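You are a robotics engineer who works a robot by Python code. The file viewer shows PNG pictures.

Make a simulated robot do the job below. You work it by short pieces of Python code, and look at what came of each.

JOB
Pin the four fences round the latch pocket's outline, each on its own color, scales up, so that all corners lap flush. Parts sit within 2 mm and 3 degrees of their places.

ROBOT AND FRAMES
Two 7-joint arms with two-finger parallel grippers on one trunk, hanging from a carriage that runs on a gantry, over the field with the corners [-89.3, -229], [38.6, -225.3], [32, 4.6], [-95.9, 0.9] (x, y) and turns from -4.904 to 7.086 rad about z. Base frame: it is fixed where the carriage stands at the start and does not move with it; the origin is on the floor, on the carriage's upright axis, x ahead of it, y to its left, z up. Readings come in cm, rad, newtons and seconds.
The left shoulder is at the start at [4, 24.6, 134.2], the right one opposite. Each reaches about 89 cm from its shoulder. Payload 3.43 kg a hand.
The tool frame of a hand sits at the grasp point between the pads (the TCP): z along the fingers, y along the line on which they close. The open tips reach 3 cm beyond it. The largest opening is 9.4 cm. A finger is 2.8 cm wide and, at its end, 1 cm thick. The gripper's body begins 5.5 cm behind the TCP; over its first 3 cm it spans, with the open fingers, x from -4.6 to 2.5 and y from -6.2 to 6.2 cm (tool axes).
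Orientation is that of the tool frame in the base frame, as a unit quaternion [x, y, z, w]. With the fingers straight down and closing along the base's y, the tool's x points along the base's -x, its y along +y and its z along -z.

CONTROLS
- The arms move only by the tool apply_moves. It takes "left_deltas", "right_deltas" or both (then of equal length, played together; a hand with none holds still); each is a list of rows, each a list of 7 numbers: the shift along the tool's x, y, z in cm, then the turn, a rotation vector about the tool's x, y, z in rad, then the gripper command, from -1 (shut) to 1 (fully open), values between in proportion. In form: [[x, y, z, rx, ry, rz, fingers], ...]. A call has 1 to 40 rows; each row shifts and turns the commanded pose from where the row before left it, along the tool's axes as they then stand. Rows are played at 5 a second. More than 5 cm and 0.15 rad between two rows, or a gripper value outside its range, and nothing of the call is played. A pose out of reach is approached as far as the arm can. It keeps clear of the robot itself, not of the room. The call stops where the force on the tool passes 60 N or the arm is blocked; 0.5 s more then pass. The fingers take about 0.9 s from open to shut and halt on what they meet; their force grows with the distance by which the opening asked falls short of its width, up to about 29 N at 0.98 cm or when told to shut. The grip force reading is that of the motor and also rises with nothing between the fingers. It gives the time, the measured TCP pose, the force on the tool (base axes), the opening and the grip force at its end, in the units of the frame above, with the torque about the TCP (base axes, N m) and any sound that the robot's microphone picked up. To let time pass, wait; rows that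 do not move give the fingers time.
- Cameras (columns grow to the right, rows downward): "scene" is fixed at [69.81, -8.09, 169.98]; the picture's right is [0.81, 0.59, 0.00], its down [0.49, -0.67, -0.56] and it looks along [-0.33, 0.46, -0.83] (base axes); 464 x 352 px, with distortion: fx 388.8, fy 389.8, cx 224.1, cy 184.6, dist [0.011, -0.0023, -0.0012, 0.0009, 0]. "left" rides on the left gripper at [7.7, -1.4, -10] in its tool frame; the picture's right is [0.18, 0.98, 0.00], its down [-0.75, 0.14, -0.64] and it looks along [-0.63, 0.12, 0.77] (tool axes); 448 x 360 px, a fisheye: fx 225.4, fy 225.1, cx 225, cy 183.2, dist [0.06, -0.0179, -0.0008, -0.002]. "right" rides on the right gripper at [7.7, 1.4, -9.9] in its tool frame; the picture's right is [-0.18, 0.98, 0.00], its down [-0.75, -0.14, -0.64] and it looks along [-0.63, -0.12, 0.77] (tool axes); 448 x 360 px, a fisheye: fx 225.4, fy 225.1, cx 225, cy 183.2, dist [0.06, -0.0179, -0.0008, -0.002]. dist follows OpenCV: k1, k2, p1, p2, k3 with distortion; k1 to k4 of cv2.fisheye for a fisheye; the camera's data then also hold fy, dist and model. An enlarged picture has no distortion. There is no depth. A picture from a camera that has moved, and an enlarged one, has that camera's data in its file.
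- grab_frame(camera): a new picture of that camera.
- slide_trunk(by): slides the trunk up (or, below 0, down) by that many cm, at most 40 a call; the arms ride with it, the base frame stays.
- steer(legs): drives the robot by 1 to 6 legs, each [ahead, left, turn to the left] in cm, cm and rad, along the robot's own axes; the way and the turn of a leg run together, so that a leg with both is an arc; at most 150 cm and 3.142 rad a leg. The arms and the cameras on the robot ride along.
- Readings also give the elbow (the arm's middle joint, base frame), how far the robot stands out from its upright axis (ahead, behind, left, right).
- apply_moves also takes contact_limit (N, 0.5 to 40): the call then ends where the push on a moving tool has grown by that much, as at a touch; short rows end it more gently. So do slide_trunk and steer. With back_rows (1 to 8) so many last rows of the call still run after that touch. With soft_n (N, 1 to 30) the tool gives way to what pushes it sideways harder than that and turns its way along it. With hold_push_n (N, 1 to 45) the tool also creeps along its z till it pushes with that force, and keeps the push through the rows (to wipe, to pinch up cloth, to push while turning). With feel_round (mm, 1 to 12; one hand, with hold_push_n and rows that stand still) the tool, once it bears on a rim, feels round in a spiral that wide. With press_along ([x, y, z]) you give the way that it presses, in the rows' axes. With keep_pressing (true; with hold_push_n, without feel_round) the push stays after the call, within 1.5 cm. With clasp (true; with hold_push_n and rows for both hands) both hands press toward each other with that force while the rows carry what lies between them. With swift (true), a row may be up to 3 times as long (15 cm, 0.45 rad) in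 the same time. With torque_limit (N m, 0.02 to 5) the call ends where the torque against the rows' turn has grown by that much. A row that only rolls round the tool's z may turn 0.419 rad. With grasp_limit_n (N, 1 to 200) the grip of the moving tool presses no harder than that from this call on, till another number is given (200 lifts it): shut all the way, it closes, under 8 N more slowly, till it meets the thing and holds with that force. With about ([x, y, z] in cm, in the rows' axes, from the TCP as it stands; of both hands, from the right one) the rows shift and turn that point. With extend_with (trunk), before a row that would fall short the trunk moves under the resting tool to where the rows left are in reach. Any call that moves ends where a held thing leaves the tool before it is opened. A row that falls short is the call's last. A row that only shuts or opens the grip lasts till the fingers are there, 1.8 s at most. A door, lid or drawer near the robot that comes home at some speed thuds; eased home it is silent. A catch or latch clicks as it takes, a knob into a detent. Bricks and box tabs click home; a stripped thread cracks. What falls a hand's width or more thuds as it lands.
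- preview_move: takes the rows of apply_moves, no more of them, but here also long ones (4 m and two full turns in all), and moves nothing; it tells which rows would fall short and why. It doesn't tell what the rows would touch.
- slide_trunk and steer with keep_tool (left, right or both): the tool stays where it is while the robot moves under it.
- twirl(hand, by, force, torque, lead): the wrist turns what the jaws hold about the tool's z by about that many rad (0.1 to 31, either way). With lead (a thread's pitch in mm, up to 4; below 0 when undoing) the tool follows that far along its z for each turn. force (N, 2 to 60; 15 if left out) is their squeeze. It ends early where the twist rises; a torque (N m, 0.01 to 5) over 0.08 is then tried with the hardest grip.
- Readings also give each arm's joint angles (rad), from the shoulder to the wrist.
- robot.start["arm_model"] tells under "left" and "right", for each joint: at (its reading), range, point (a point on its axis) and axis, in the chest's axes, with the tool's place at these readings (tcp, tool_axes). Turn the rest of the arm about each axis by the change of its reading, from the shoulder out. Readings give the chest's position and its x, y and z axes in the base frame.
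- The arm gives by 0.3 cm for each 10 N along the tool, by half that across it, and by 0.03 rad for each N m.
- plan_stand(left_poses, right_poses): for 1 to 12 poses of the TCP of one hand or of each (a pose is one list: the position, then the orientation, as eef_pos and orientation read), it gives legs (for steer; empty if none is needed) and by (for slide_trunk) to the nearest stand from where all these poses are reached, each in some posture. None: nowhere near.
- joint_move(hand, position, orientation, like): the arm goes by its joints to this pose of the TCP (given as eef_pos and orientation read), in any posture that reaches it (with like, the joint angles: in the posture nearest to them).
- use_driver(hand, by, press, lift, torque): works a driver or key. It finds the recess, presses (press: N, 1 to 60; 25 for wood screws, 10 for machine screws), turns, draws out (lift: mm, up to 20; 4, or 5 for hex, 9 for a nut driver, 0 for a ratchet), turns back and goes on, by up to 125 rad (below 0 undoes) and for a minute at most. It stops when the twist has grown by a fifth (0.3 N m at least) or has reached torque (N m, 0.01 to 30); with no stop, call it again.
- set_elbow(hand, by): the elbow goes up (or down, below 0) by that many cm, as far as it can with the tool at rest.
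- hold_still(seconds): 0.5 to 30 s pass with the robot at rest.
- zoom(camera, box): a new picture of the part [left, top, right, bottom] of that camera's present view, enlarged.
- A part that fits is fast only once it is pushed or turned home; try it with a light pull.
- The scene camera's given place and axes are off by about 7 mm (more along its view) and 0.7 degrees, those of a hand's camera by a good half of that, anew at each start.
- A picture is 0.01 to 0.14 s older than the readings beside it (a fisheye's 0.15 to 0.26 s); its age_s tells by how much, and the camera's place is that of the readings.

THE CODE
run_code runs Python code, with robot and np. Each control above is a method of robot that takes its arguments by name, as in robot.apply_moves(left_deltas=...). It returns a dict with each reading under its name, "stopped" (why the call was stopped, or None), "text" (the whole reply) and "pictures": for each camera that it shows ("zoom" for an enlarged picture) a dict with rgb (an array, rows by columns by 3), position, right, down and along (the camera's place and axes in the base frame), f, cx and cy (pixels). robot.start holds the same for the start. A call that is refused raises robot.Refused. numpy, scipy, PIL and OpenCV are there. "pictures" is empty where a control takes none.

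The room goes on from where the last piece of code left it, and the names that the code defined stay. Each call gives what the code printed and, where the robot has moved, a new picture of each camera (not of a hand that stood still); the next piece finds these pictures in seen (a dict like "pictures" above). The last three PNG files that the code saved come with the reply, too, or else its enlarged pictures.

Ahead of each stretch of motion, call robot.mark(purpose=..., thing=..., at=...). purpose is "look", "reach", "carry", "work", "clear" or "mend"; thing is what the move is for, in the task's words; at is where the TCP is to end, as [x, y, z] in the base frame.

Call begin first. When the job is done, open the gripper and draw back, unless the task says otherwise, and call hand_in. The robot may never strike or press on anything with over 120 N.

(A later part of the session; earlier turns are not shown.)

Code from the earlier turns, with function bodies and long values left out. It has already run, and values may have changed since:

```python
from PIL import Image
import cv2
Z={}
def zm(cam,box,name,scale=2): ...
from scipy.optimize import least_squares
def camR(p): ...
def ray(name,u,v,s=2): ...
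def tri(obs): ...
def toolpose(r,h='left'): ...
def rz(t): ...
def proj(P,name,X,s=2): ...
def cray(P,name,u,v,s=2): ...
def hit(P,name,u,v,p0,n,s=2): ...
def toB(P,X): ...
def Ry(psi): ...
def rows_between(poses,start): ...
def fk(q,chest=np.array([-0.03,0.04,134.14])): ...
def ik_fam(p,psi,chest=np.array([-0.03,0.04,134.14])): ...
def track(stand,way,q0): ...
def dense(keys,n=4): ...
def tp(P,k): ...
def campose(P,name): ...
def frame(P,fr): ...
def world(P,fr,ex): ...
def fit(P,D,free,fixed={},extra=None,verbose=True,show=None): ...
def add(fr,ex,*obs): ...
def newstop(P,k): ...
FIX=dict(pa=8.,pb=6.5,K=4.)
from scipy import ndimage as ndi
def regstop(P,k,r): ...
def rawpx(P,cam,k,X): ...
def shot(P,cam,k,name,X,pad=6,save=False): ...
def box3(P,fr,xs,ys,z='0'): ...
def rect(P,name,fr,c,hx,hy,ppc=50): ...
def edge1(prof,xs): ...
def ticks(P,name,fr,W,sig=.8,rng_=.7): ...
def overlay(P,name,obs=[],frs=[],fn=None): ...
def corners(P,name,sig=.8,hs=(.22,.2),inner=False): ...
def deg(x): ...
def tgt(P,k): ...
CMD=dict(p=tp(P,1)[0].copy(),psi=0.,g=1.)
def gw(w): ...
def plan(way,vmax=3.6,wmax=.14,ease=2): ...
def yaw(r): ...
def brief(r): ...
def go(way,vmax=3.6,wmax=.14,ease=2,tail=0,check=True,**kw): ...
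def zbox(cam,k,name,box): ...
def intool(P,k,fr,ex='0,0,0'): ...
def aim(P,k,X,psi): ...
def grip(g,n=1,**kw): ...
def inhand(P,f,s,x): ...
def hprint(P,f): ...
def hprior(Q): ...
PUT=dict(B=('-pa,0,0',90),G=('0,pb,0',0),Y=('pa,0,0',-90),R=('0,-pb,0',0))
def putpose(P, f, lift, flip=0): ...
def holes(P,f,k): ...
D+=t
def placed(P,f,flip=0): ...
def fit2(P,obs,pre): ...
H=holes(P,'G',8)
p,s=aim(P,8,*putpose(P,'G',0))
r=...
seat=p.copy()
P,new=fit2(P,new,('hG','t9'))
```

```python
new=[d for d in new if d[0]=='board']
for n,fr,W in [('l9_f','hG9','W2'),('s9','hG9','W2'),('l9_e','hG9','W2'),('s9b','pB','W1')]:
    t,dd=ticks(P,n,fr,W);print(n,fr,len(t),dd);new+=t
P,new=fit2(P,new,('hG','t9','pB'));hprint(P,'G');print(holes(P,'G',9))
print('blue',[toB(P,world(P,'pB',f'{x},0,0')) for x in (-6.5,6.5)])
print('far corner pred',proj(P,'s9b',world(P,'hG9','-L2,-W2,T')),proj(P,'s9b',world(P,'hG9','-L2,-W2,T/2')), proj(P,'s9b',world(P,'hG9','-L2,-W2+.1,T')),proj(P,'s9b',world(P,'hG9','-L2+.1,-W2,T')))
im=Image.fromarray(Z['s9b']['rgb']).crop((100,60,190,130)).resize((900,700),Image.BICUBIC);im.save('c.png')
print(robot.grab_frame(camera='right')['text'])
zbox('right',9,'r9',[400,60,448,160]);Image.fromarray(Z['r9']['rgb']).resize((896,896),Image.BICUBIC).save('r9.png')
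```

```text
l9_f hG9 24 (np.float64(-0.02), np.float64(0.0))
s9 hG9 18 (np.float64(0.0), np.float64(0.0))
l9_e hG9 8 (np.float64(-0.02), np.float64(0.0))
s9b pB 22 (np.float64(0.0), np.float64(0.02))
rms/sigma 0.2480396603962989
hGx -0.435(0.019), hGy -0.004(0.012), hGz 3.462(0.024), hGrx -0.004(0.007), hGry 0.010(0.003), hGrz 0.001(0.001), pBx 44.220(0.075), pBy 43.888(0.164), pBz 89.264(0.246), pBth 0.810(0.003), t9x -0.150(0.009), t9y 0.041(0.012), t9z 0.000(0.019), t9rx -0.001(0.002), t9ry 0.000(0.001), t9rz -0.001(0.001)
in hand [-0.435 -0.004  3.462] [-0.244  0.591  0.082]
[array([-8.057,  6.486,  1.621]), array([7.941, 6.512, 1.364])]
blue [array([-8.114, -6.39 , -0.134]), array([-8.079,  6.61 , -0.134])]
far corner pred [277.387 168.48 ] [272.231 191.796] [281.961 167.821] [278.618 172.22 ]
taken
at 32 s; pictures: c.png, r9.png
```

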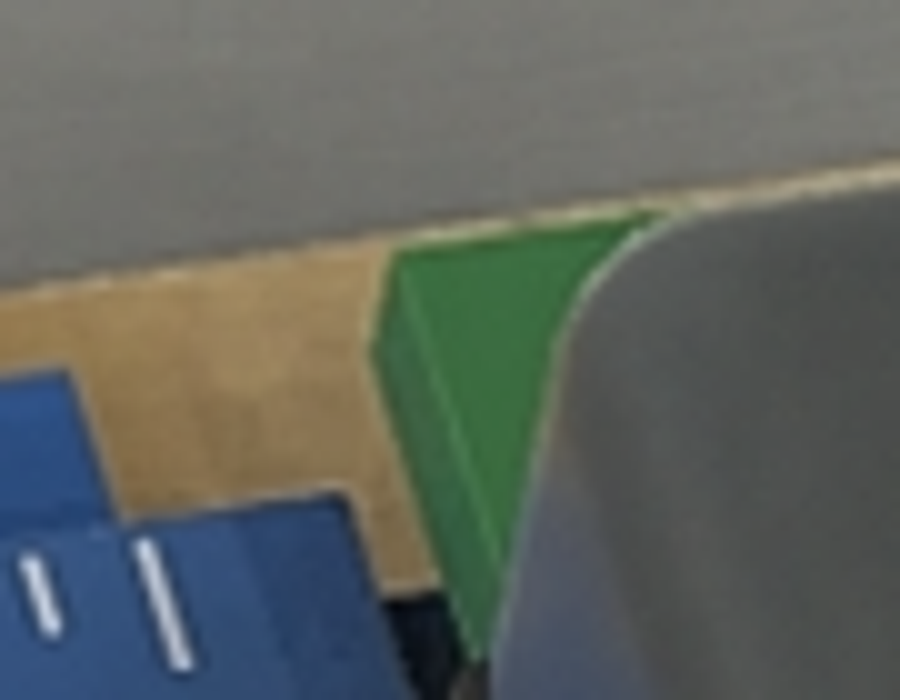

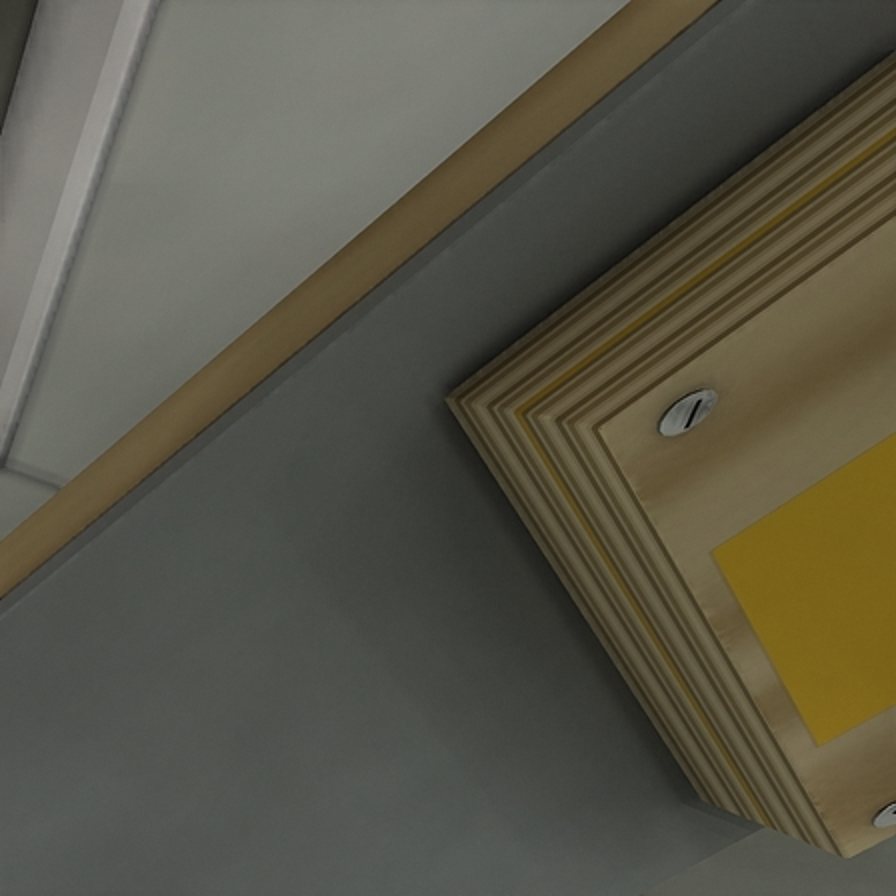

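```python
for n,k in [('l8_f',8),('l9_f',9)]:
    t,_=ticks(P,n,f'hG{k}','W2');print(n,Z[n]['f'],Z[n]['cx'],Z[n]['cy']);print(np.array([d[3:5] for d in t])[[0,4,8,12,16,17,23]].T)
def holefit(P,name,fr,c,r0=.49):
    im,ok,xs,ys=rect(P,name,fr,c,.8,.8,ppc=100);g=ndi.gaussian_filter(im,(1,1,0));pts=[]
    for a in np.linspace(0,2*np.pi,48,endpoint=False):
        rr=np.arange(.36,.66,.005);pr=np.stack([ndi.map_coordinates(g[...,i],[80+100*rr*np.sin(a),80+100*rr*np.cos(a)],order=1) for i in range(3)],1)
        ref=pr[-6:].mean(0);d=np.linalg.norm(pr-ref,axis=1);w=np.where(d>.5*min(d.max(),45))[0]
        if len(w): pts.append([rr[w[-1]]*np.cos(a),rr[w[-1]]*np.sin(a)])
    pts=np.array(pts);s=least_squares(lambda x:np.linalg.norm(pts-x[:2],axis=1)-x[2],[0,0,r0],loss='cauchy',f_scale=.01)
    o,R=frame(P,fr);return s.x,proj(P,name,o+R@(np.array(c)+[*s.x[:2],0]))
for n,k in [('l7_f',7),('l8_f',8),('l9_f',9),('l9_h',9)]: print(n,holefit(P,n,f'hG{k}',[8,0,P['T']/2]))
for n in ['l6_f','s_f3','l1_f']:
    print(n,holefit(P,n,'G',[-8,0,P['T']])[0],holefit(P,n,'G',[8,0,P['T']/2])[0])
for n,fr,h in [('s_f2','R',8),('s_f2','Y',6.5),('l_f1','Y',6.5)]:
    print(n,fr,holefit(P,n,fr,[-h,0,P['T']])[0],holefit(P,n,fr,[h,0,P['T']/(2 if fr=='Y' else 1)])[0])
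im,ok,xs,ys=rect(P,'l9_h','board',[8,6.5,P['ph']-.1],.8,.8,ppc=400);im=np.clip(im*1.6,0,255).astype(np.uint8)
for rr in [.4,.5]: cv2.circle(im,(320,320),int(rr*400),(255,0,255),1)
Image.fromarray(im).save('c.png')
```

```text
l8_f 362.5 183.3 393.7
[[378.13  394.998 415.265 439.87  468.972 314.916 345.683]
 [851.987 789.652 716.604 629.878 525.166 656.749 501.725]]
l9_f 362.5 183.3 393.7
[[378.485 395.629 415.224 439.508 468.135 314.482 345.886]
 [853.83  790.721 716.756 629.204 523.824 656.132 500.463]]
l7_f (array([-0.021,  0.   ,  0.454]), array([515.336, 196.323]))
l8_f (array([-0.016, -0.038,  0.48 ]), array([468.622, 213.65 ]))
l9_f (array([-0.018, -0.011,  0.506]), array([466.786, 213.42 ]))
l9_h (array([-0.009, -0.022,  0.498]), array([423.405, 482.678]))
l6_f [0.016 0.016 0.501] [-0.001  0.003  0.457]
s_f3 [-0.019 -0.014  0.49 ] [-0.014  0.009  0.487]
l1_f [-0.006  0.009  0.483] [-0.024  0.006  0.488]
s_f2 R [-0.013 -0.034  0.497] [-0.033 -0.027  0.493]
s_f2 Y [-0.003 -0.03   0.504] [ 0.003 -0.     0.497]
l_f1 Y [ 0.003 -0.014  0.49 ] [ 0.001 -0.005  0.493]
at 32 s; pictures: c.png
```

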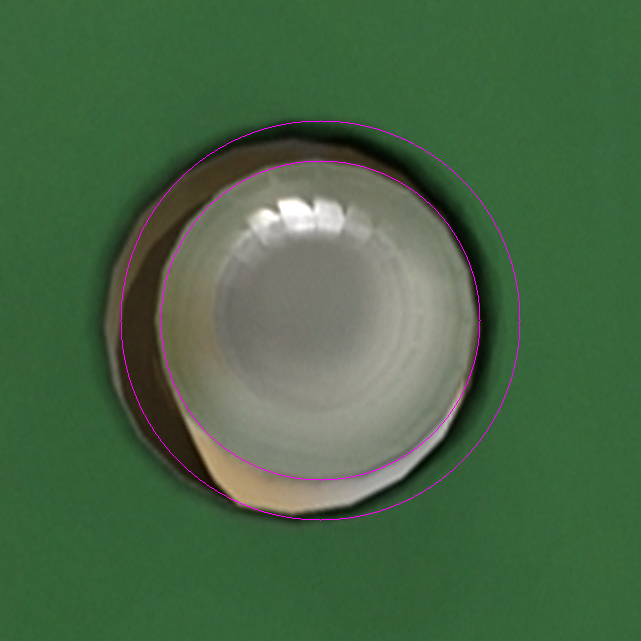

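```python
H=holes(P,'G',9);dB=np.array([0,6.52,0])-(H[0]+H[1])/2;dB[2]=0
p=CMD['p']+rz(P['bth'])@dB;s=CMD['psi']-0.15;print(dB)
robot.mark(purpose='mend',thing='green fence',at=[54.85,42.65,92.9])
r=go([(p+[0,0,.02],s,-1),(p+[0,0,-.4],s,-1),(p+[0,0,-1.8],s,-1)],vmax=.13,ease=1,contact_limit=6)
```

```text
[0.058 0.021 0.   ]
16 rows
{'t': 35.0, 'stopped': "stopped in row 14 (left hand): the force on the tool changed by as much as was asked; the commanded pose now lies on the row's line, as far along as the tool got", 'left_eef_pos': [54.87, 42.53, 93.38], 'left_orientation': [0.928, -0.372, -0.006, -0.001], 'left_wrist_force': [-0.1, 0.3, 1.4], 'left_wrist_torque': [0.01, 0.05, 0.02], 'left_gripper_width': 2.9, 'left_gripper_force': 29.2, 'left_joint angles': [-0.614, 2.29, -0.374, 1.63, -0.442, 0.518, -1.841], 'left_elbow': [35.89, 31.26, 140.23], 'chest position': [16.81, -19.69, 124.1]} yaw 136.31
  cmd {'p': array([54.878, 42.462, 92.487]), 'psi': -223.78990781176512, 'g': -1.0}
   ["left joints allow a turn about the tool's z of: [1.396, -5.236]", "stopped in row 14 (left hand): the force on the tool changed by as much as was asked; the commanded pose now lies on the row's line, as far along as the tool got"]
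at 35 s; pictures: scene, left
```

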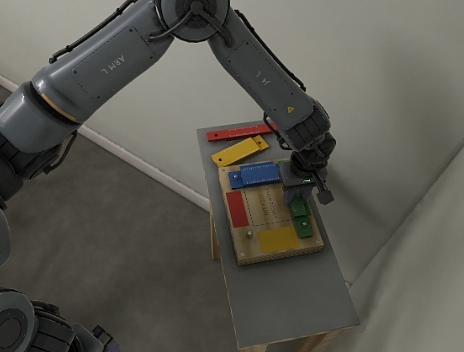

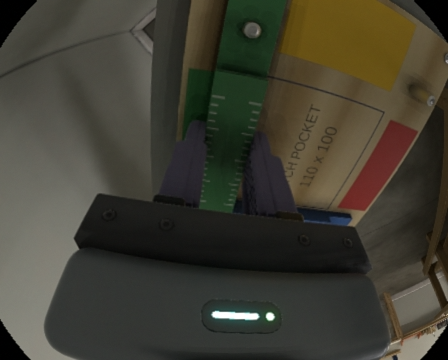

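```python
regstop(P,10,r);CMD['p']=p+[0,0,93.38-94.35]
zbox('left',10,'l10_f',[165,0,320,215]);zbox('left',10,'l10_b',[265,5,445,215]);zbox('scene',10,'s10',[265,180,345,245]);zbox('left',10,'l10_e',[180,160,260,215]);zbox('scene',10,'s10b',[240,145,317,204])
new=[]
for n,fr,W in [('l10_f','hG10','W2'),('s10','hG10','W2'),('l10_e','hG10','W2'),('s10b','pB','W1')]:
    t,dd=ticks(P,n,fr,W);print(n,fr,len(t),dd);new+=t
for n in ['l10_b','l10_f']:
    c=corners(P,n,hs=(.3,.22,.2));print(n,[d[1] for d in c]);new+=c
_hp=hprior
def hprior(Q):
    r=[]
    for f in 'BGYR':
        h='h'+f
        if h+'x' in Q: r+=[Q[h+'rx']/.01,Q[h+'ry']/.2,Q[h+'rz']/.02,Q[h+'y']/.2,(Q[h+'z']-3.5)/.5]
    return r
P,new=fit2(P,new,('hG','t10','pB'));hprint(P,'G');print(holes(P,'G',10))
for n in ['l10_f','s10','s10b']: overlay(P,n,new,['hG10','board'])
```

```text
l10_f hG10 24 (np.float64(0.0), np.float64(0.0))
s10 hG10 16 (np.float64(-0.02), np.float64(0.0))
l10_e hG10 7 (np.float64(-0.06), np.float64(-0.02))
s10b pB 34 (np.float64(0.0), np.float64(0.0))
l10_b ['i1,w1,0', 'i1,-w1,0', 'o1,w1,0', 'o1,-w1,0', 'w2,-i2,0', 'w2,-o2,0', '-w2,-o2,0']
l10_f ['i1,w1,0', 'w2,o2,0', '-w2,-i2,0']
rms/sigma 0.22312711131098378
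hGx -0.467(0.019), hGy -0.006(0.013), hGz 3.437(0.024), hGrx -0.005(0.007), hGry 0.038(0.004), hGrz 0.002(0.001), pBx 44.205(0.050), pBy 43.911(0.102), pBz 89.224(0.156), pBth 0.810(0.002), t10x -0.045(0.009), t10y 0.085(0.010), t10z -0.055(0.019), t10rx -0.001(0.002), t10ry 0.002(0.001), t10rz -0.000(0.001)
in hand [-0.467 -0.006  3.437] [-0.279  2.177  0.087]
[array([-8.016,  6.496,  0.897]), array([7.963, 6.435, 0.095])]
at 35 s; pictures: l10_f_o.png, s10_o.png, s10b_o.png
```

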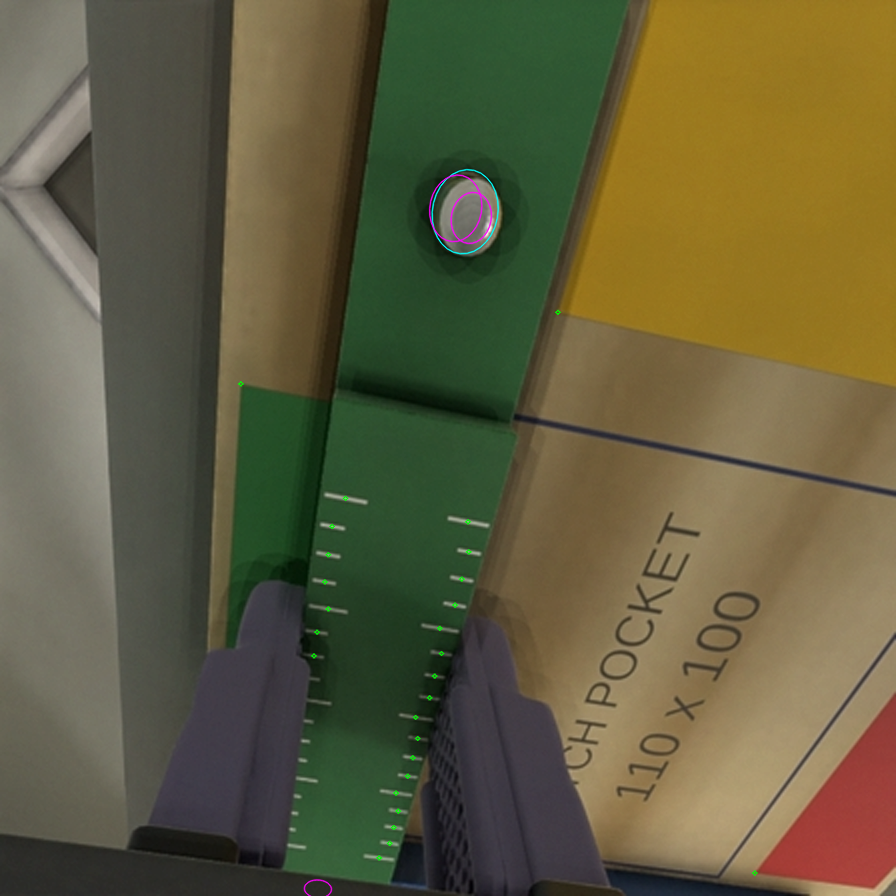

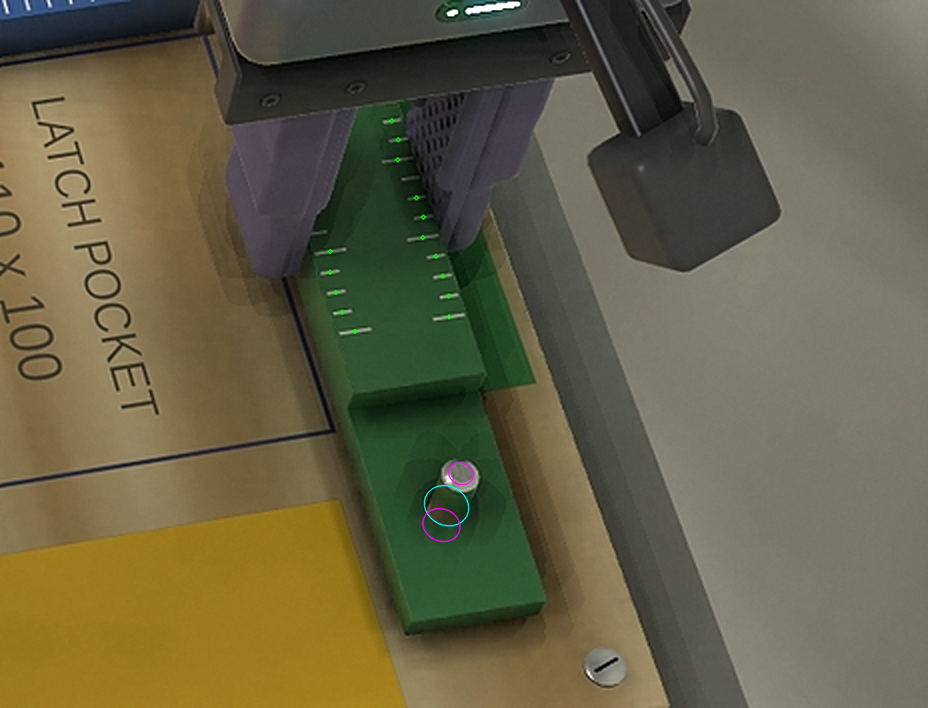

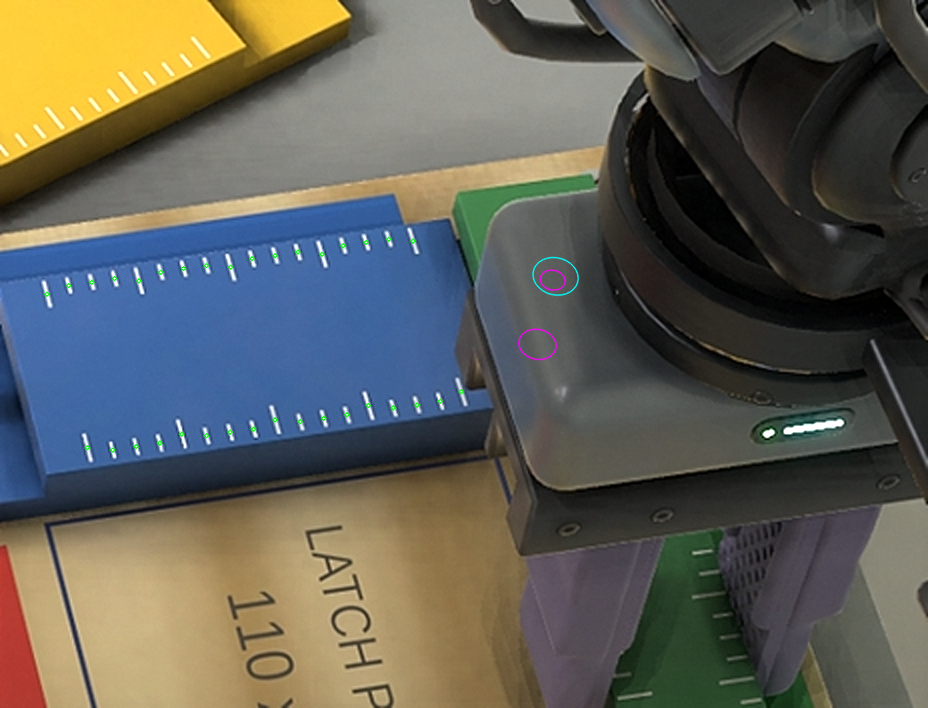

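```python
bdir=rz(P['bth'])@np.array([0,1.,0]);p=CMD['p']+.16*bdir;s=CMD['psi']
r=go([(p+[0,0,.05],s,-1),(p+[0,0,-.25],s,-1),(p+[0,0,-.95],s,-1)],vmax=.11,ease=0,contact_limit=12)
```

```text
11 rows
{'t': 37.8, 'stopped': "stopped in row 11 (left hand): the force on the tool changed by as much as was asked; the commanded pose now lies on the row's line, as far along as the tool got", 'left_eef_pos': [54.95, 42.69, 92.76], 'left_orientation': [0.929, -0.37, 0.002, 0.002], 'left_wrist_force': [-0.5, -2.0, -0.1], 'left_wrist_torque': [0.03, 0.05, 0.02], 'left_gripper_width': 2.9, 'left_gripper_force': 29.1, 'left_joint angles': [-0.618, 2.274, -0.372, 1.627, -0.431, 0.508, -1.843], 'left_elbow': [35.69, 31.58, 139.53], 'chest position': [16.81, -19.7, 124.09]} yaw 136.57
  cmd {'p': array([54.988, 42.578, 92.367]), 'psi': -223.78990781176512, 'g': -1.0}
   ["left joints allow a turn about the tool's z of: [1.396, -5.236]", "stopped in row 11 (left hand): the force on the tool changed by as much as was asked; the commanded pose now lies on the row's line, as far along as the tool got"]
at 38 s; pictures: scene, left
```

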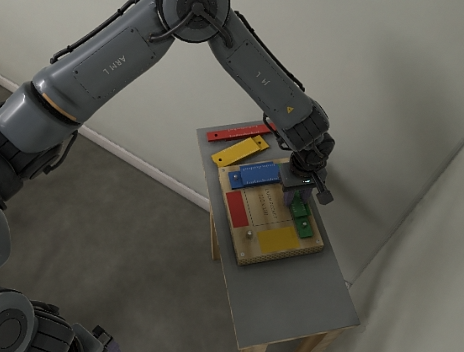

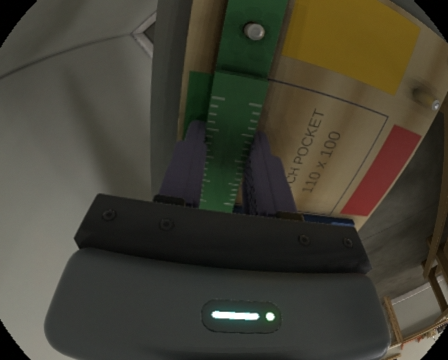

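```python
regstop(P,11,r);CMD['p'][2]=92.68
zbox('left',11,'l11_f',[165,0,320,215]);zbox('left',11,'l11_b',[265,5,445,220]);zbox('scene',11,'s11',[265,180,345,245]);zbox('left',11,'l11_e',[180,160,260,215]);zbox('scene',11,'s11b',[240,145,317,204])
new=[]
for n,fr,W in [('l11_f','hG11','W2'),('s11','hG11','W2'),('l11_e','hG11','W2'),('s11b','pB','W1')]:
    t,dd=ticks(P,n,fr,W);print(n,fr,len(t),dd);new+=t
for n in ['l11_b','l11_f']:
    c=corners(P,n,hs=(.3,.22,.2));print(n,[d[1] for d in c]);new+=c
FIX['pBz']=P['bz']-.04
P,new=fit2(P,new,('hG','t11','pB'));hprint(P,'G');print(holes(P,'G',11))
print('blue',[toB(P,world(P,'pB',f'{x},0,0')) for x in (-6.5,6.5)])
for n in ['s11','s11b']: overlay(P,n,new,['hG11','board'])
```

```text
l11_f hG11 24 (np.float64(-0.04), np.float64(-0.02))
s11 hG11 17 (np.float64(-0.12), np.float64(-0.02))
l11_e hG11 9 (np.float64(0.02), np.float64(0.0))
s11b pB 34 (np.float64(0.0), np.float64(0.0))
l11_b ['i1,w1,0', 'i1,-w1,0', 'o1,w1,0', 'o1,-w1,0', 'w2,o2,0', 'w2,-i2,0', 'w2,-o2,0', '-w2,-o2,0']
l11_f ['i1,w1,0', 'w2,o2,0']
rms/sigma 0.24201019650582328
hGx -0.435(0.018), hGy -0.009(0.012), hGz 3.418(0.024), hGrx -0.001(0.007), hGry 0.004(0.003), hGrz 0.002(0.001), pBx 44.245(0.006), pBy 43.825(0.007), pBth 0.811(0.002), t11x -0.056(0.009), t11y -0.009(0.009), t11z 0.022(0.019), t11rx 0.000(0.001), t11ry 0.000(0.001), t11rz -0.001(0.001)
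in hand [-0.435 -0.009  3.418] [-0.039  0.25   0.103]
[array([-7.932,  6.568, -0.04 ]), array([ 8.068,  6.575, -0.033])]
blue [array([-8.049, -6.418, -0.04 ]), array([-8.02 ,  6.582, -0.04 ])]
at 38 s; pictures: s11_o.png, s11b_o.png
```

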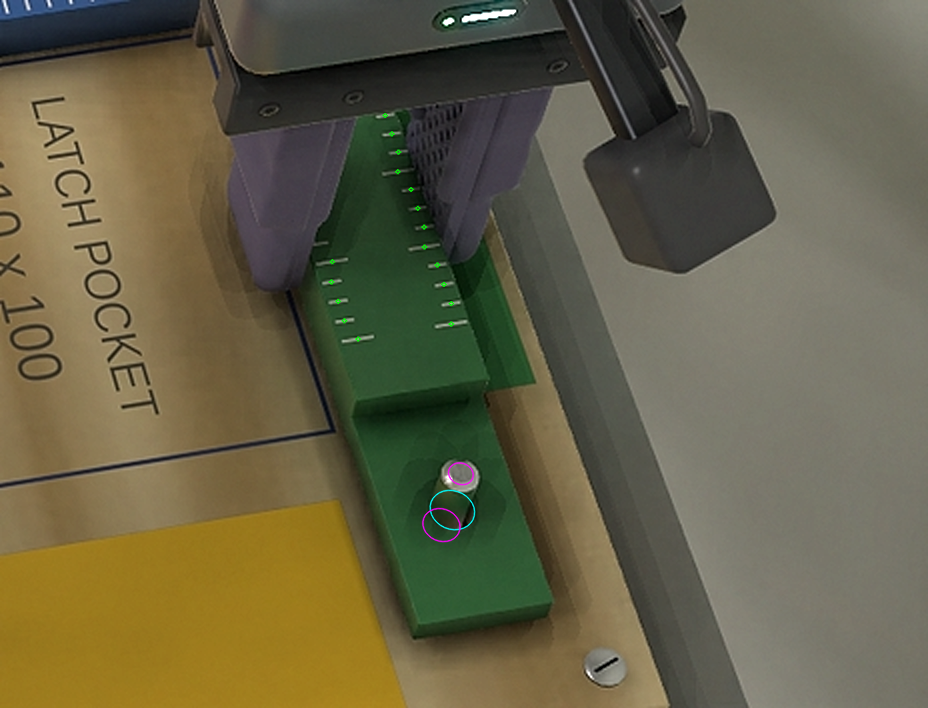

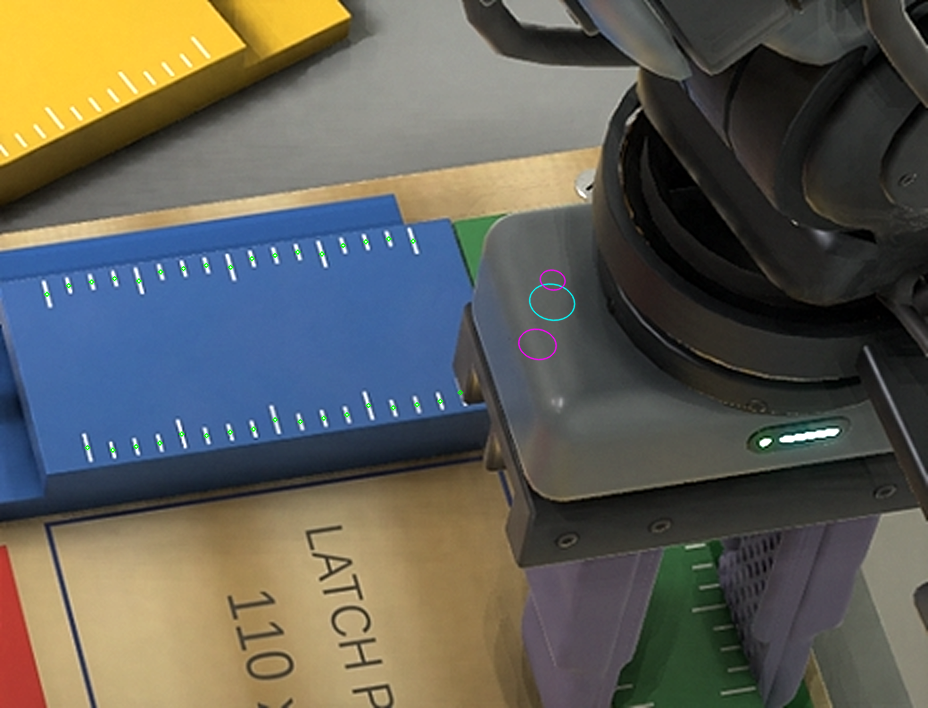

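```python
gY=world(P,'Y','0.3,0,3.45');psiY=deg(P['Yth'])-180;c=CMD['p'].copy();s0=CMD['psi'];p=np.r_[gY[:2],93.5]
tY=tgt(P,'Y');gR=world(P,'R','0,0,3.45');tR=tgt(P,'R')
ps=[(np.r_[c[:2],98],s0),(np.r_[gY[:2],98],psiY),(gY,psiY),(np.r_[gY[:2],98],psiY),(np.r_[tY[:2],98],46.6),(np.r_[tY[:2],92.8],46.6),(np.r_[tY[:2],98],46.6),(np.r_[gR[:2],98],47.3),(gR,47.3),(np.r_[gR[:2],98],47.3),(np.r_[tR[:2],98],-43.4),(np.r_[tR[:2],92.8],-43.4),(np.r_[tR[:2],105],-43.4)]
t=robot.preview_move(left_deltas=rows_between([(a,Ry(s),0.) for a,s in ps],(c,Ry(s0))))['text'];print(t)
if 'every row' in t:
    robot.mark(purpose='clear',thing='green fence',at=[54.9,42.7,97.5])
    r=grip(gw(4.4))
    robot.mark(purpose='reach',thing='yellow fence',at=[float(x) for x in gY])
    r=go([(c+[0,0,2.8],s0,gw(4.4)),(np.r_[c[:2]+.12*(p-c)[:2],97.5],s0+.1*(psiY-s0),gw(4.8)),(np.r_[c[:2]+.88*(p-c)[:2],97.0],s0+.88*(psiY-s0),gw(6.0)),(p,psiY,gw(6.0))])
```

```text
every row is in reach
{'t': 38.5, 'stopped': None, 'left_eef_pos': [55.01, 42.67, 92.84], 'left_orientation': [0.929, -0.37, -0.001, -0.001], 'left_wrist_force': [0.4, -0.6, 0.6], 'left_wrist_torque': [-0.02, 0.0, 0.02], 'left_gripper_width': 4.4, 'left_gripper_force': 0.0, 'left_joint angles': [-0.627, 2.279, -0.365, 1.623, -0.435, 0.506, -1.84], 'left_elbow': [35.69, 31.51, 139.69], 'chest position': [16.8, -19.7, 124.1]} yaw 136.57
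  cmd {'p': array([54.988, 42.578, 92.68 ]), 'psi': -223.78990781176512, 'g': -0.06382978723404253}
   ["left joints allow a turn about the tool's z of: [1.396, -5.236]"]
17 rows
{'t': 42.6, 'stopped': None, 'left_eef_pos': [34.34, 49.92, 93.67], 'left_orientation': [0.833, 0.553, -0.001, 0.002], 'left_wrist_force': [-0.4, -0.6, 0.3], 'left_wrist_torque': [0.04, 0.02, 0.01], 'left_gripper_width': 6.01, 'left_gripper_force': 0.0, 'left_joint angles': [0.274, 2.138, -1.185, 1.772, -0.644, 0.391, -0.429], 'left_elbow': [18.13, 35.47, 139.76], 'chest position': [16.8, -19.7, 124.1]} yaw -112.84
  cmd {'p': array([34.354, 49.776, 93.5  ]), 'psi': -112.75553272500686, 'g': 0.2765957446808509}
   ["left joints allow a turn about the tool's z of: [3.316, -3.665]"]
at 43 s; pictures: scene, left
```

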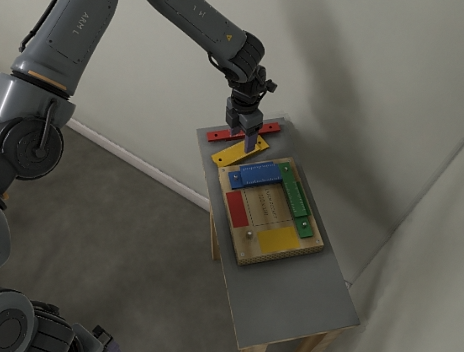

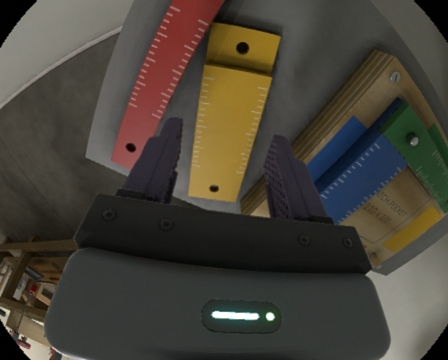

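```python
regstop(P,12,r);placed(P,'G');FIX['pGz']=P['bz']-.04
zbox('left',12,'l12_f',[170,15,300,205]);zbox('left',12,'l12_r',[105,0,230,175]);zbox('scene',12,'s12',[255,155,325,242])
new=[]
for n,fr,W in [('l12_f','Y','W1'),('l12_r','R','W2'),('s12','pG','W2')]:
    t,dd=ticks(P,n,fr,W);print(n,fr,len(t),dd);new+=t
P,new=fit2(P,new,('t12','pG'));D+=[d for d in new if d[0] in 'YR']
print('green',[toB(P,world(P,'pG',f'{x},0,0')) for x in (-8,8)])
off=intool(P,12,'Y','0.3,0,3.45');print(off)
overlay(P,'l12_f',new,['Y']);overlay(P,'s12',[],[])
if np.abs(off[0][:2]).max()<.4:
    p,s=aim(P,12,world(P,'Y','0.3,0,3.45'),deg(P['Yth'])-180)
    r=go([(p+[0,0,2.2],s,CMD['g']),(p,s,CMD['g'])],vmax=.9,ease=1,contact_limit=8)
    if not r['stopped']: r=grip(-1)
```

```text
l12_f Y 34 (np.float64(-0.12), np.float64(-0.06))
l12_r R 34 (np.float64(-0.08), np.float64(-0.06))
s12 pG 34 (np.float64(0.08), np.float64(0.06))
rms/sigma 0.12294989893450546
t12x -0.012(0.012), t12y 0.084(0.012), t12z -0.094(0.013), t12rx 0.000(0.002), t12ry -0.000(0.002), t12rz 0.000(0.001), pGx 54.578(0.008), pGy 42.981(0.010), pGth -0.757(0.003)
green [array([-7.949,  6.566, -0.04 ]), array([ 8.051,  6.575, -0.04 ])]
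(array([-0.186,  0.104,  4.287]), -0.07286008632700743)
6 rows
{'t': 44.7, 'stopped': None, 'left_eef_pos': [34.32, 49.68, 89.42], 'left_orientation': [0.833, 0.553, -0.001, 0.001], 'left_wrist_force': [-1.0, -0.3, 0.6], 'left_wrist_torque': [0.01, -0.02, -0.02], 'left_gripper_width': 6.01, 'left_gripper_force': 0.0, 'left_joint angles': [0.26, 2.047, -1.218, 1.737, -0.604, 0.328, -0.426], 'left_elbow': [18.56, 36.15, 136.7], 'chest position': [16.8, -19.7, 124.11]} yaw -112.84
  cmd {'p': array([34.38 , 49.548, 89.214]), 'psi': -112.6822585137307, 'g': 0.2765957446808509}
   ["left joints allow a turn about the tool's z of: [3.316, -3.665]"]
{'t': 46.0, 'stopped': None, 'left_eef_pos': [34.31, 49.69, 89.41], 'left_orientation': [0.833, 0.553, -0.001, 0.001], 'left_wrist_force': [-0.4, 0.3, 0.4], 'left_wrist_torque': [-0.03, 0.03, 0.0], 'left_gripper_width': 4.92, 'left_gripper_force': 28.7, 'left_joint angles': [0.26, 2.047, -1.218, 1.737, -0.604, 0.328, -0.428], 'left_elbow': [18.56, 36.15, 136.7], 'chest position': [16.8, -19.69, 124.11]} yaw -112.84
  cmd {'p': array([34.38 , 49.548, 89.214]), 'psi': -112.6822585137307, 'g': -1.0}
   ["left joints allow a turn about the tool's z of: [3.316, -3.665]"]
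at 46 s; pictures: scene, left, l12_f_o.png, s12_o.png
```

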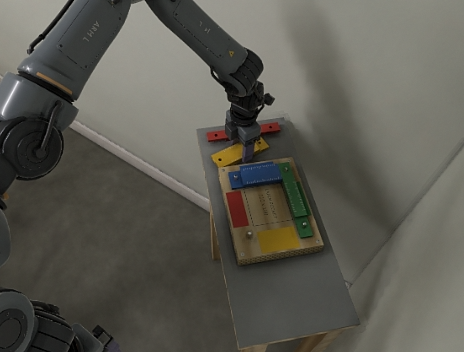

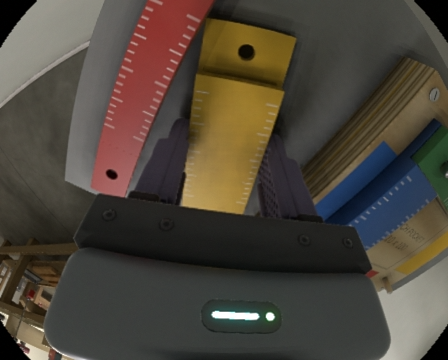

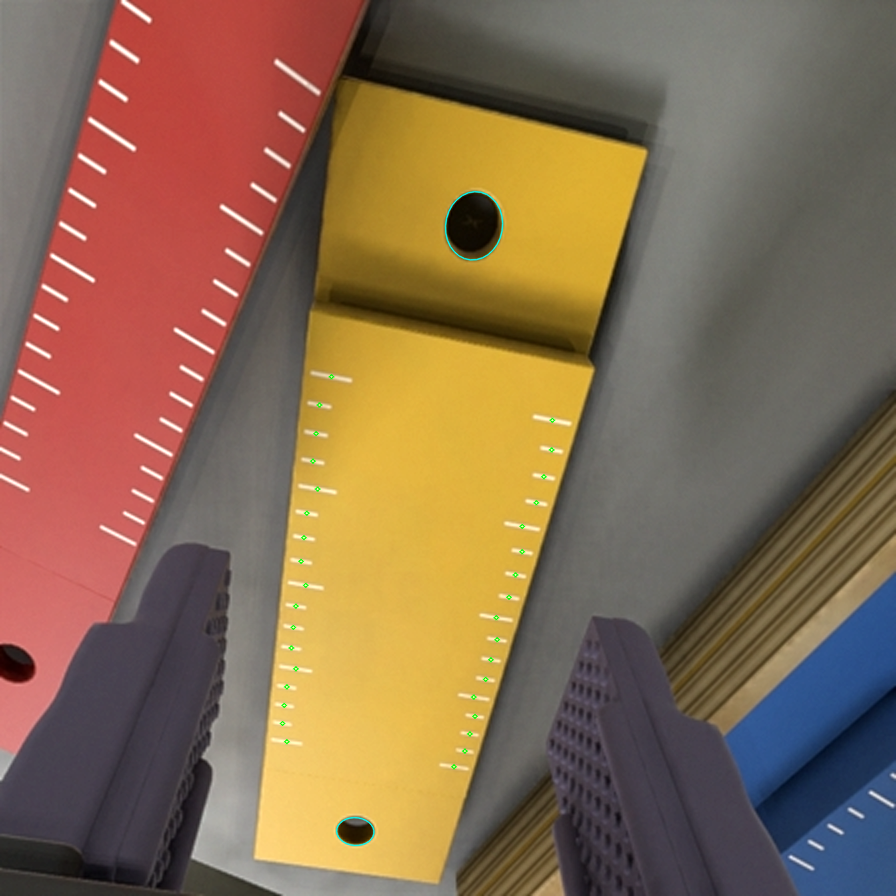

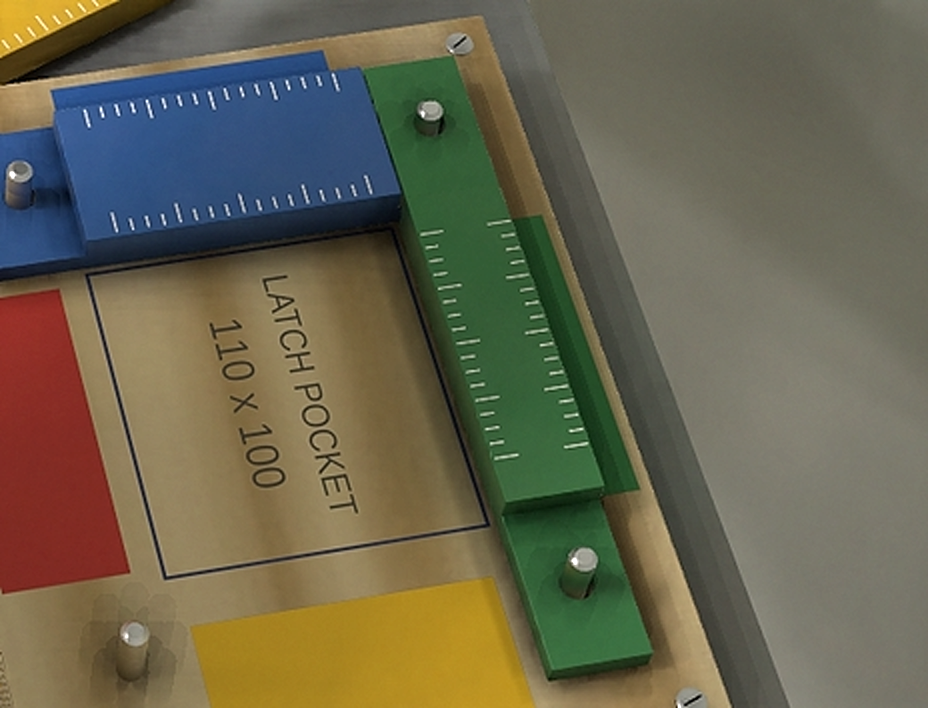

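```python
regstop(P,13,r);inhand(P,'Y',1.,-.3)
zbox('left',13,'l13_f',[165,10,315,215]);zbox('left',13,'l13_r',[90,0,220,200])
new=[]
for n,fr,W in [('l13_f','hY13','W1'),('l13_r','R','W2')]:
    t,dd=ticks(P,n,fr,W);print(n,fr,len(t),dd);new+=t
P,new=fit2(P,new,('hY','t13'));hprint(P,'Y')
p,s=aim(P,13,*putpose(P,'Y',3.0));c=CMD['p'].copy();s0=CMD['psi'];print(p,s)
adir=rz(P['bth'])@np.array([1.,0,0])
if abs(s-46.6)<2:
    robot.mark(purpose='carry',thing='yellow fence',at=[float(x) for x in p-[0,0,3]])
    r=go([(c+[0,0,2]+.25*adir,s0,-1),(c+[0,0,6]+.5*adir,s0+1,-1),(np.r_[c[:2]+.15*(p-c)[:2],98],s0+.12*(s-s0),-1),(np.r_[c[:2]+.92*(p-c)[:2],97.8],s0+.92*(s-s0),-1),(p,s,-1)],vmax=2.8)
```

```text
l13_f hY13 34 (np.float64(0.06), np.float64(0.02))
l13_r R 34 (np.float64(-0.06), np.float64(0.0))
rms/sigma 0.18038734485396637
t13x 0.016(0.011), t13y 0.036(0.007), t13z -0.042(0.022), t13rx -0.001(0.002), t13ry 0.000(0.002), t13rz -0.002(0.001), hYx -0.258(0.021), hYy -0.016(0.010), hYz 3.530(0.026), hYrx 0.001(0.005), hYry -0.003(0.005), hYrz -0.002(0.002)
in hand [-0.258 -0.016  3.53 ] [ 0.08  -0.152 -0.129]
[55.701 32.389 95.774] 46.981421394659876
24 rows
{'t': 51.3, 'stopped': None, 'left_eef_pos': [55.57, 32.4, 95.86], 'left_orientation': [-0.398, 0.917, -0.002, 0.0], 'left_wrist_force': [0.0, -0.2, -0.1], 'left_wrist_torque': [0.01, 0.0, 0.01], 'left_gripper_width': 4.92, 'left_gripper_force': 28.6, 'left_joint angles': [-0.473, 1.925, 0.134, 1.838, -1.138, 0.211, 2.81], 'left_elbow': [28.94, 36.78, 133.3], 'chest position': [16.83, -19.58, 124.03]} yaw 46.92
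  cmd {'p': array([55.701, 32.389, 95.774]), 'psi': 46.981421394659876, 'g': -1.0}
   ["left joints allow a turn about the tool's z of: [6.109, -0.175]"]
at 51 s; pictures: scene, left, 127_zoom.png, 128_zoom.png
```

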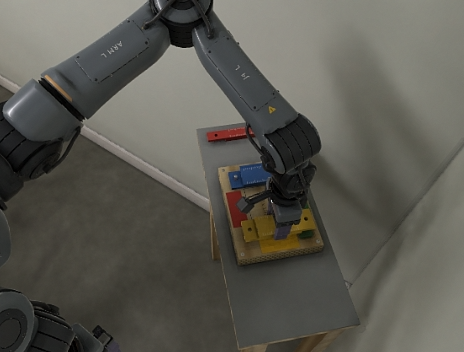

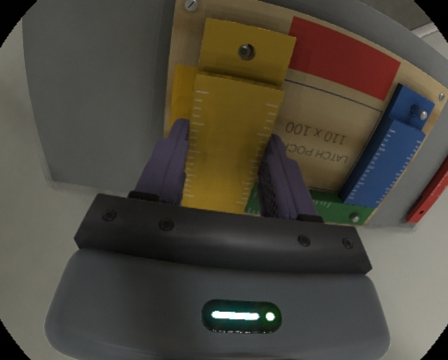

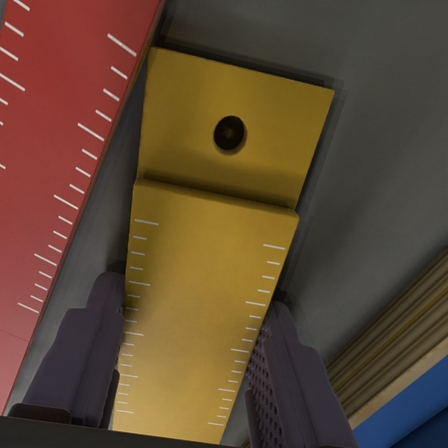

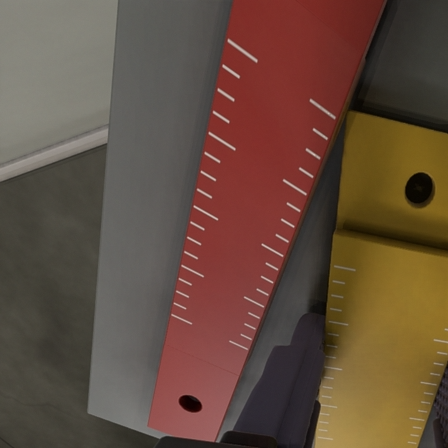

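```python
regstop(P,14,r)
zbox('left',14,'l14_f',[160,5,320,215]);zbox('left',14,'l14_b',[280,10,440,225]);zbox('scene',14,'s14',[235,200,325,262])
new=[]
for n,fr,W in [('l14_f','hY14','W1'),('s14','hY14','W1'),('l14_b','pB','W1')]:
    t,dd=ticks(P,n,fr,W);print(n,fr,len(t),dd);new+=t
for n in ['l14_b','l14_f']:
    c=corners(P,n,hs=(.3,.22,.2));print(n,[d[1] for d in c]);new+=c
P,new=fit2(P,new,('hY','t14'))
for n,x,zz in [('l14_f',6.5,'T/2'),('s14',6.5,'T/2'),('s14',-6.5,'T')]:
    e,uv=holefit(P,n,'hY14',[x,0,eval(zz,{},P)]);print(n,x,e)
hprint(P,'Y');print(holes(P,'Y',14))
for n in ['l14_f','l14_b','s14']: overlay(P,n,new,['hY14','board'])
```

```text
l14_f hY14 34 (np.float64(0.0), np.float64(0.0))
s14 hY14 17 (np.float64(-0.1), np.float64(-0.1))
l14_b pB 34 (np.float64(-0.16), np.float64(-0.22))
l14_b ['w2,-o2,0', '-w2,-o2,0']
l14_f ['o1,-w1,0', 'w2,-o2,0']
rms/sigma 0.21463613537934442
hYx -0.286(0.016), hYy -0.022(0.009), hYz 3.565(0.021), hYrx 0.002(0.004), hYry 0.000(0.004), hYrz -0.002(0.002), t14x -0.019(0.012), t14y 0.146(0.011), t14z 0.012(0.021), t14rx 0.002(0.001), t14ry 0.003(0.002), t14rz -0.003(0.001)
l14_f 6.5 [ 0.045 -0.013  0.474]
s14 6.5 [0.012 0.007 0.492]
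s14 -6.5 [0.032 0.022 0.498]
in hand [-0.286 -0.022  3.565] [ 0.123  0.024 -0.128]
[array([7.945, 6.436, 2.893]), array([ 7.956, -6.564,  2.923])]
at 51 s; pictures: l14_f_o.png, l14_b_o.png, s14_o.png
```

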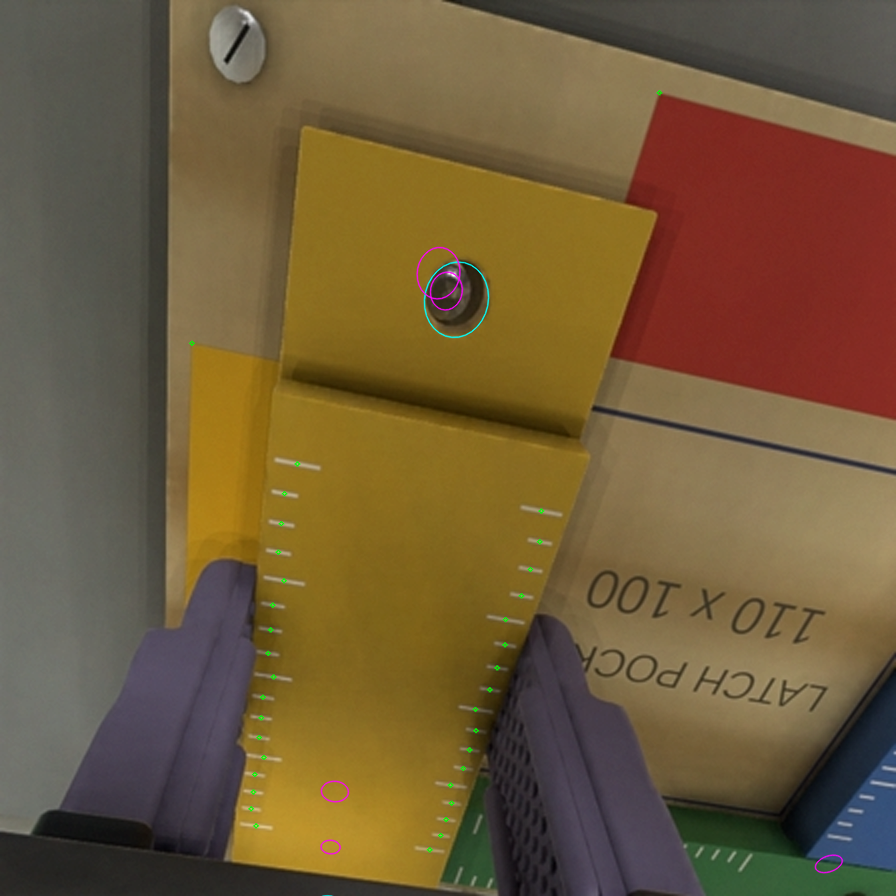

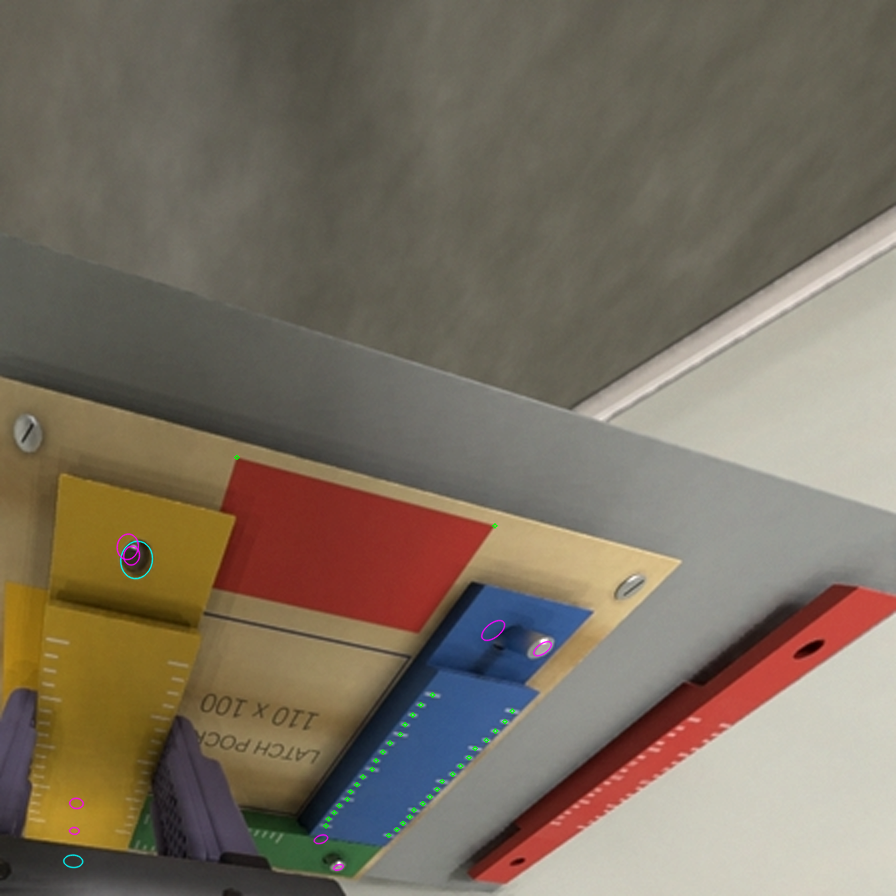

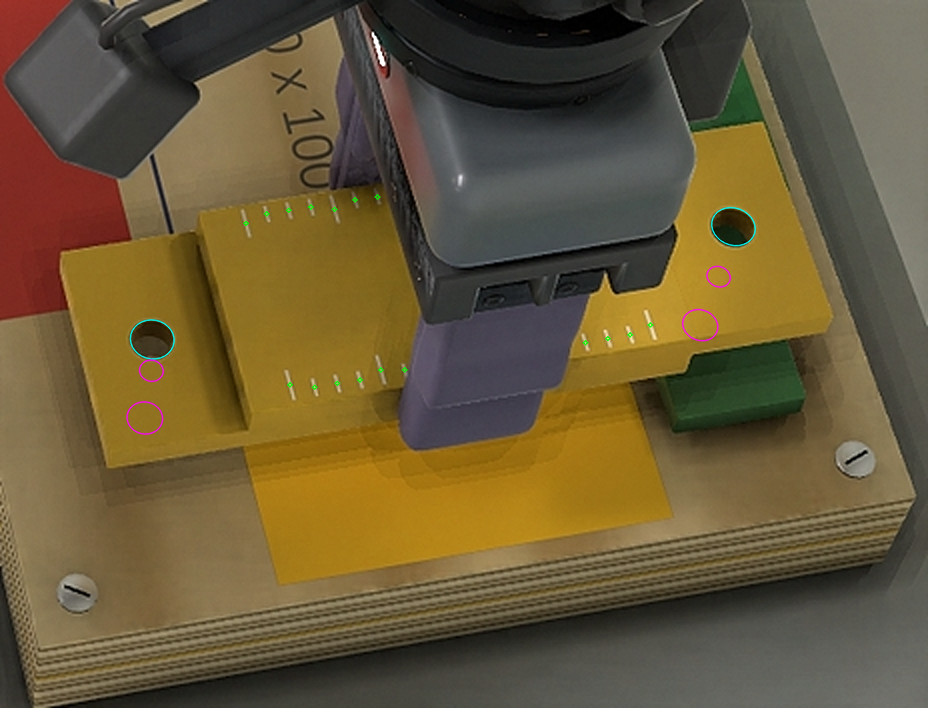

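```python
p,s=aim(P,14,*putpose(P,'Y',0));p=p+.025*bdir;print(p-CMD['p'],s-CMD['psi'])
r=go([(p+[0,0,2.6],s,-1),(p+[0,0,1.3]+.01*adir,s,-1),(p+[0,0,.9]+.08*adir,s,-1),(p+[0,0,.5]+.08*adir,s,-1),(p+[0,0,-.5]+.04*adir,s,-1)],vmax=.18,ease=1,contact_limit=7)
print('seat',putpose(P,'Y',0)[0])
```

```text
[ 0.091  0.024 -2.909] -0.049629602043495424
20 rows
{'t': 55.8, 'stopped': "stopped in row 20 (left hand): the force on the tool changed by as much as was asked; the commanded pose now lies on the row's line, as far along as the tool got", 'left_eef_pos': [55.85, 32.54, 92.79], 'left_orientation': [-0.396, 0.918, 0.002, 0.001], 'left_wrist_force': [-0.1, 0.1, -0.3], 'left_wrist_torque': [0.02, -0.01, -0.02], 'left_gripper_width': 4.92, 'left_gripper_force': 28.9, 'left_joint angles': [-0.592, 1.934, 0.162, 1.819, -1.058, 0.18, 2.822], 'left_elbow': [30.63, 36.51, 132.5], 'chest position': [16.84, -19.57, 124.03]} yaw 46.67
  cmd {'p': array([55.821, 32.385, 92.365]), 'psi': 46.93179179261638, 'g': -1.0}
   ["left joints allow a turn about the tool's z of: [6.109, -0.175]", "stopped in row 20 (left hand): the force on the tool changed by as much as was asked; the commanded pose now lies on the row's line, as far along as the tool got"]
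seat [55.624 32.552 92.963]
at 56 s; pictures: scene, left
```

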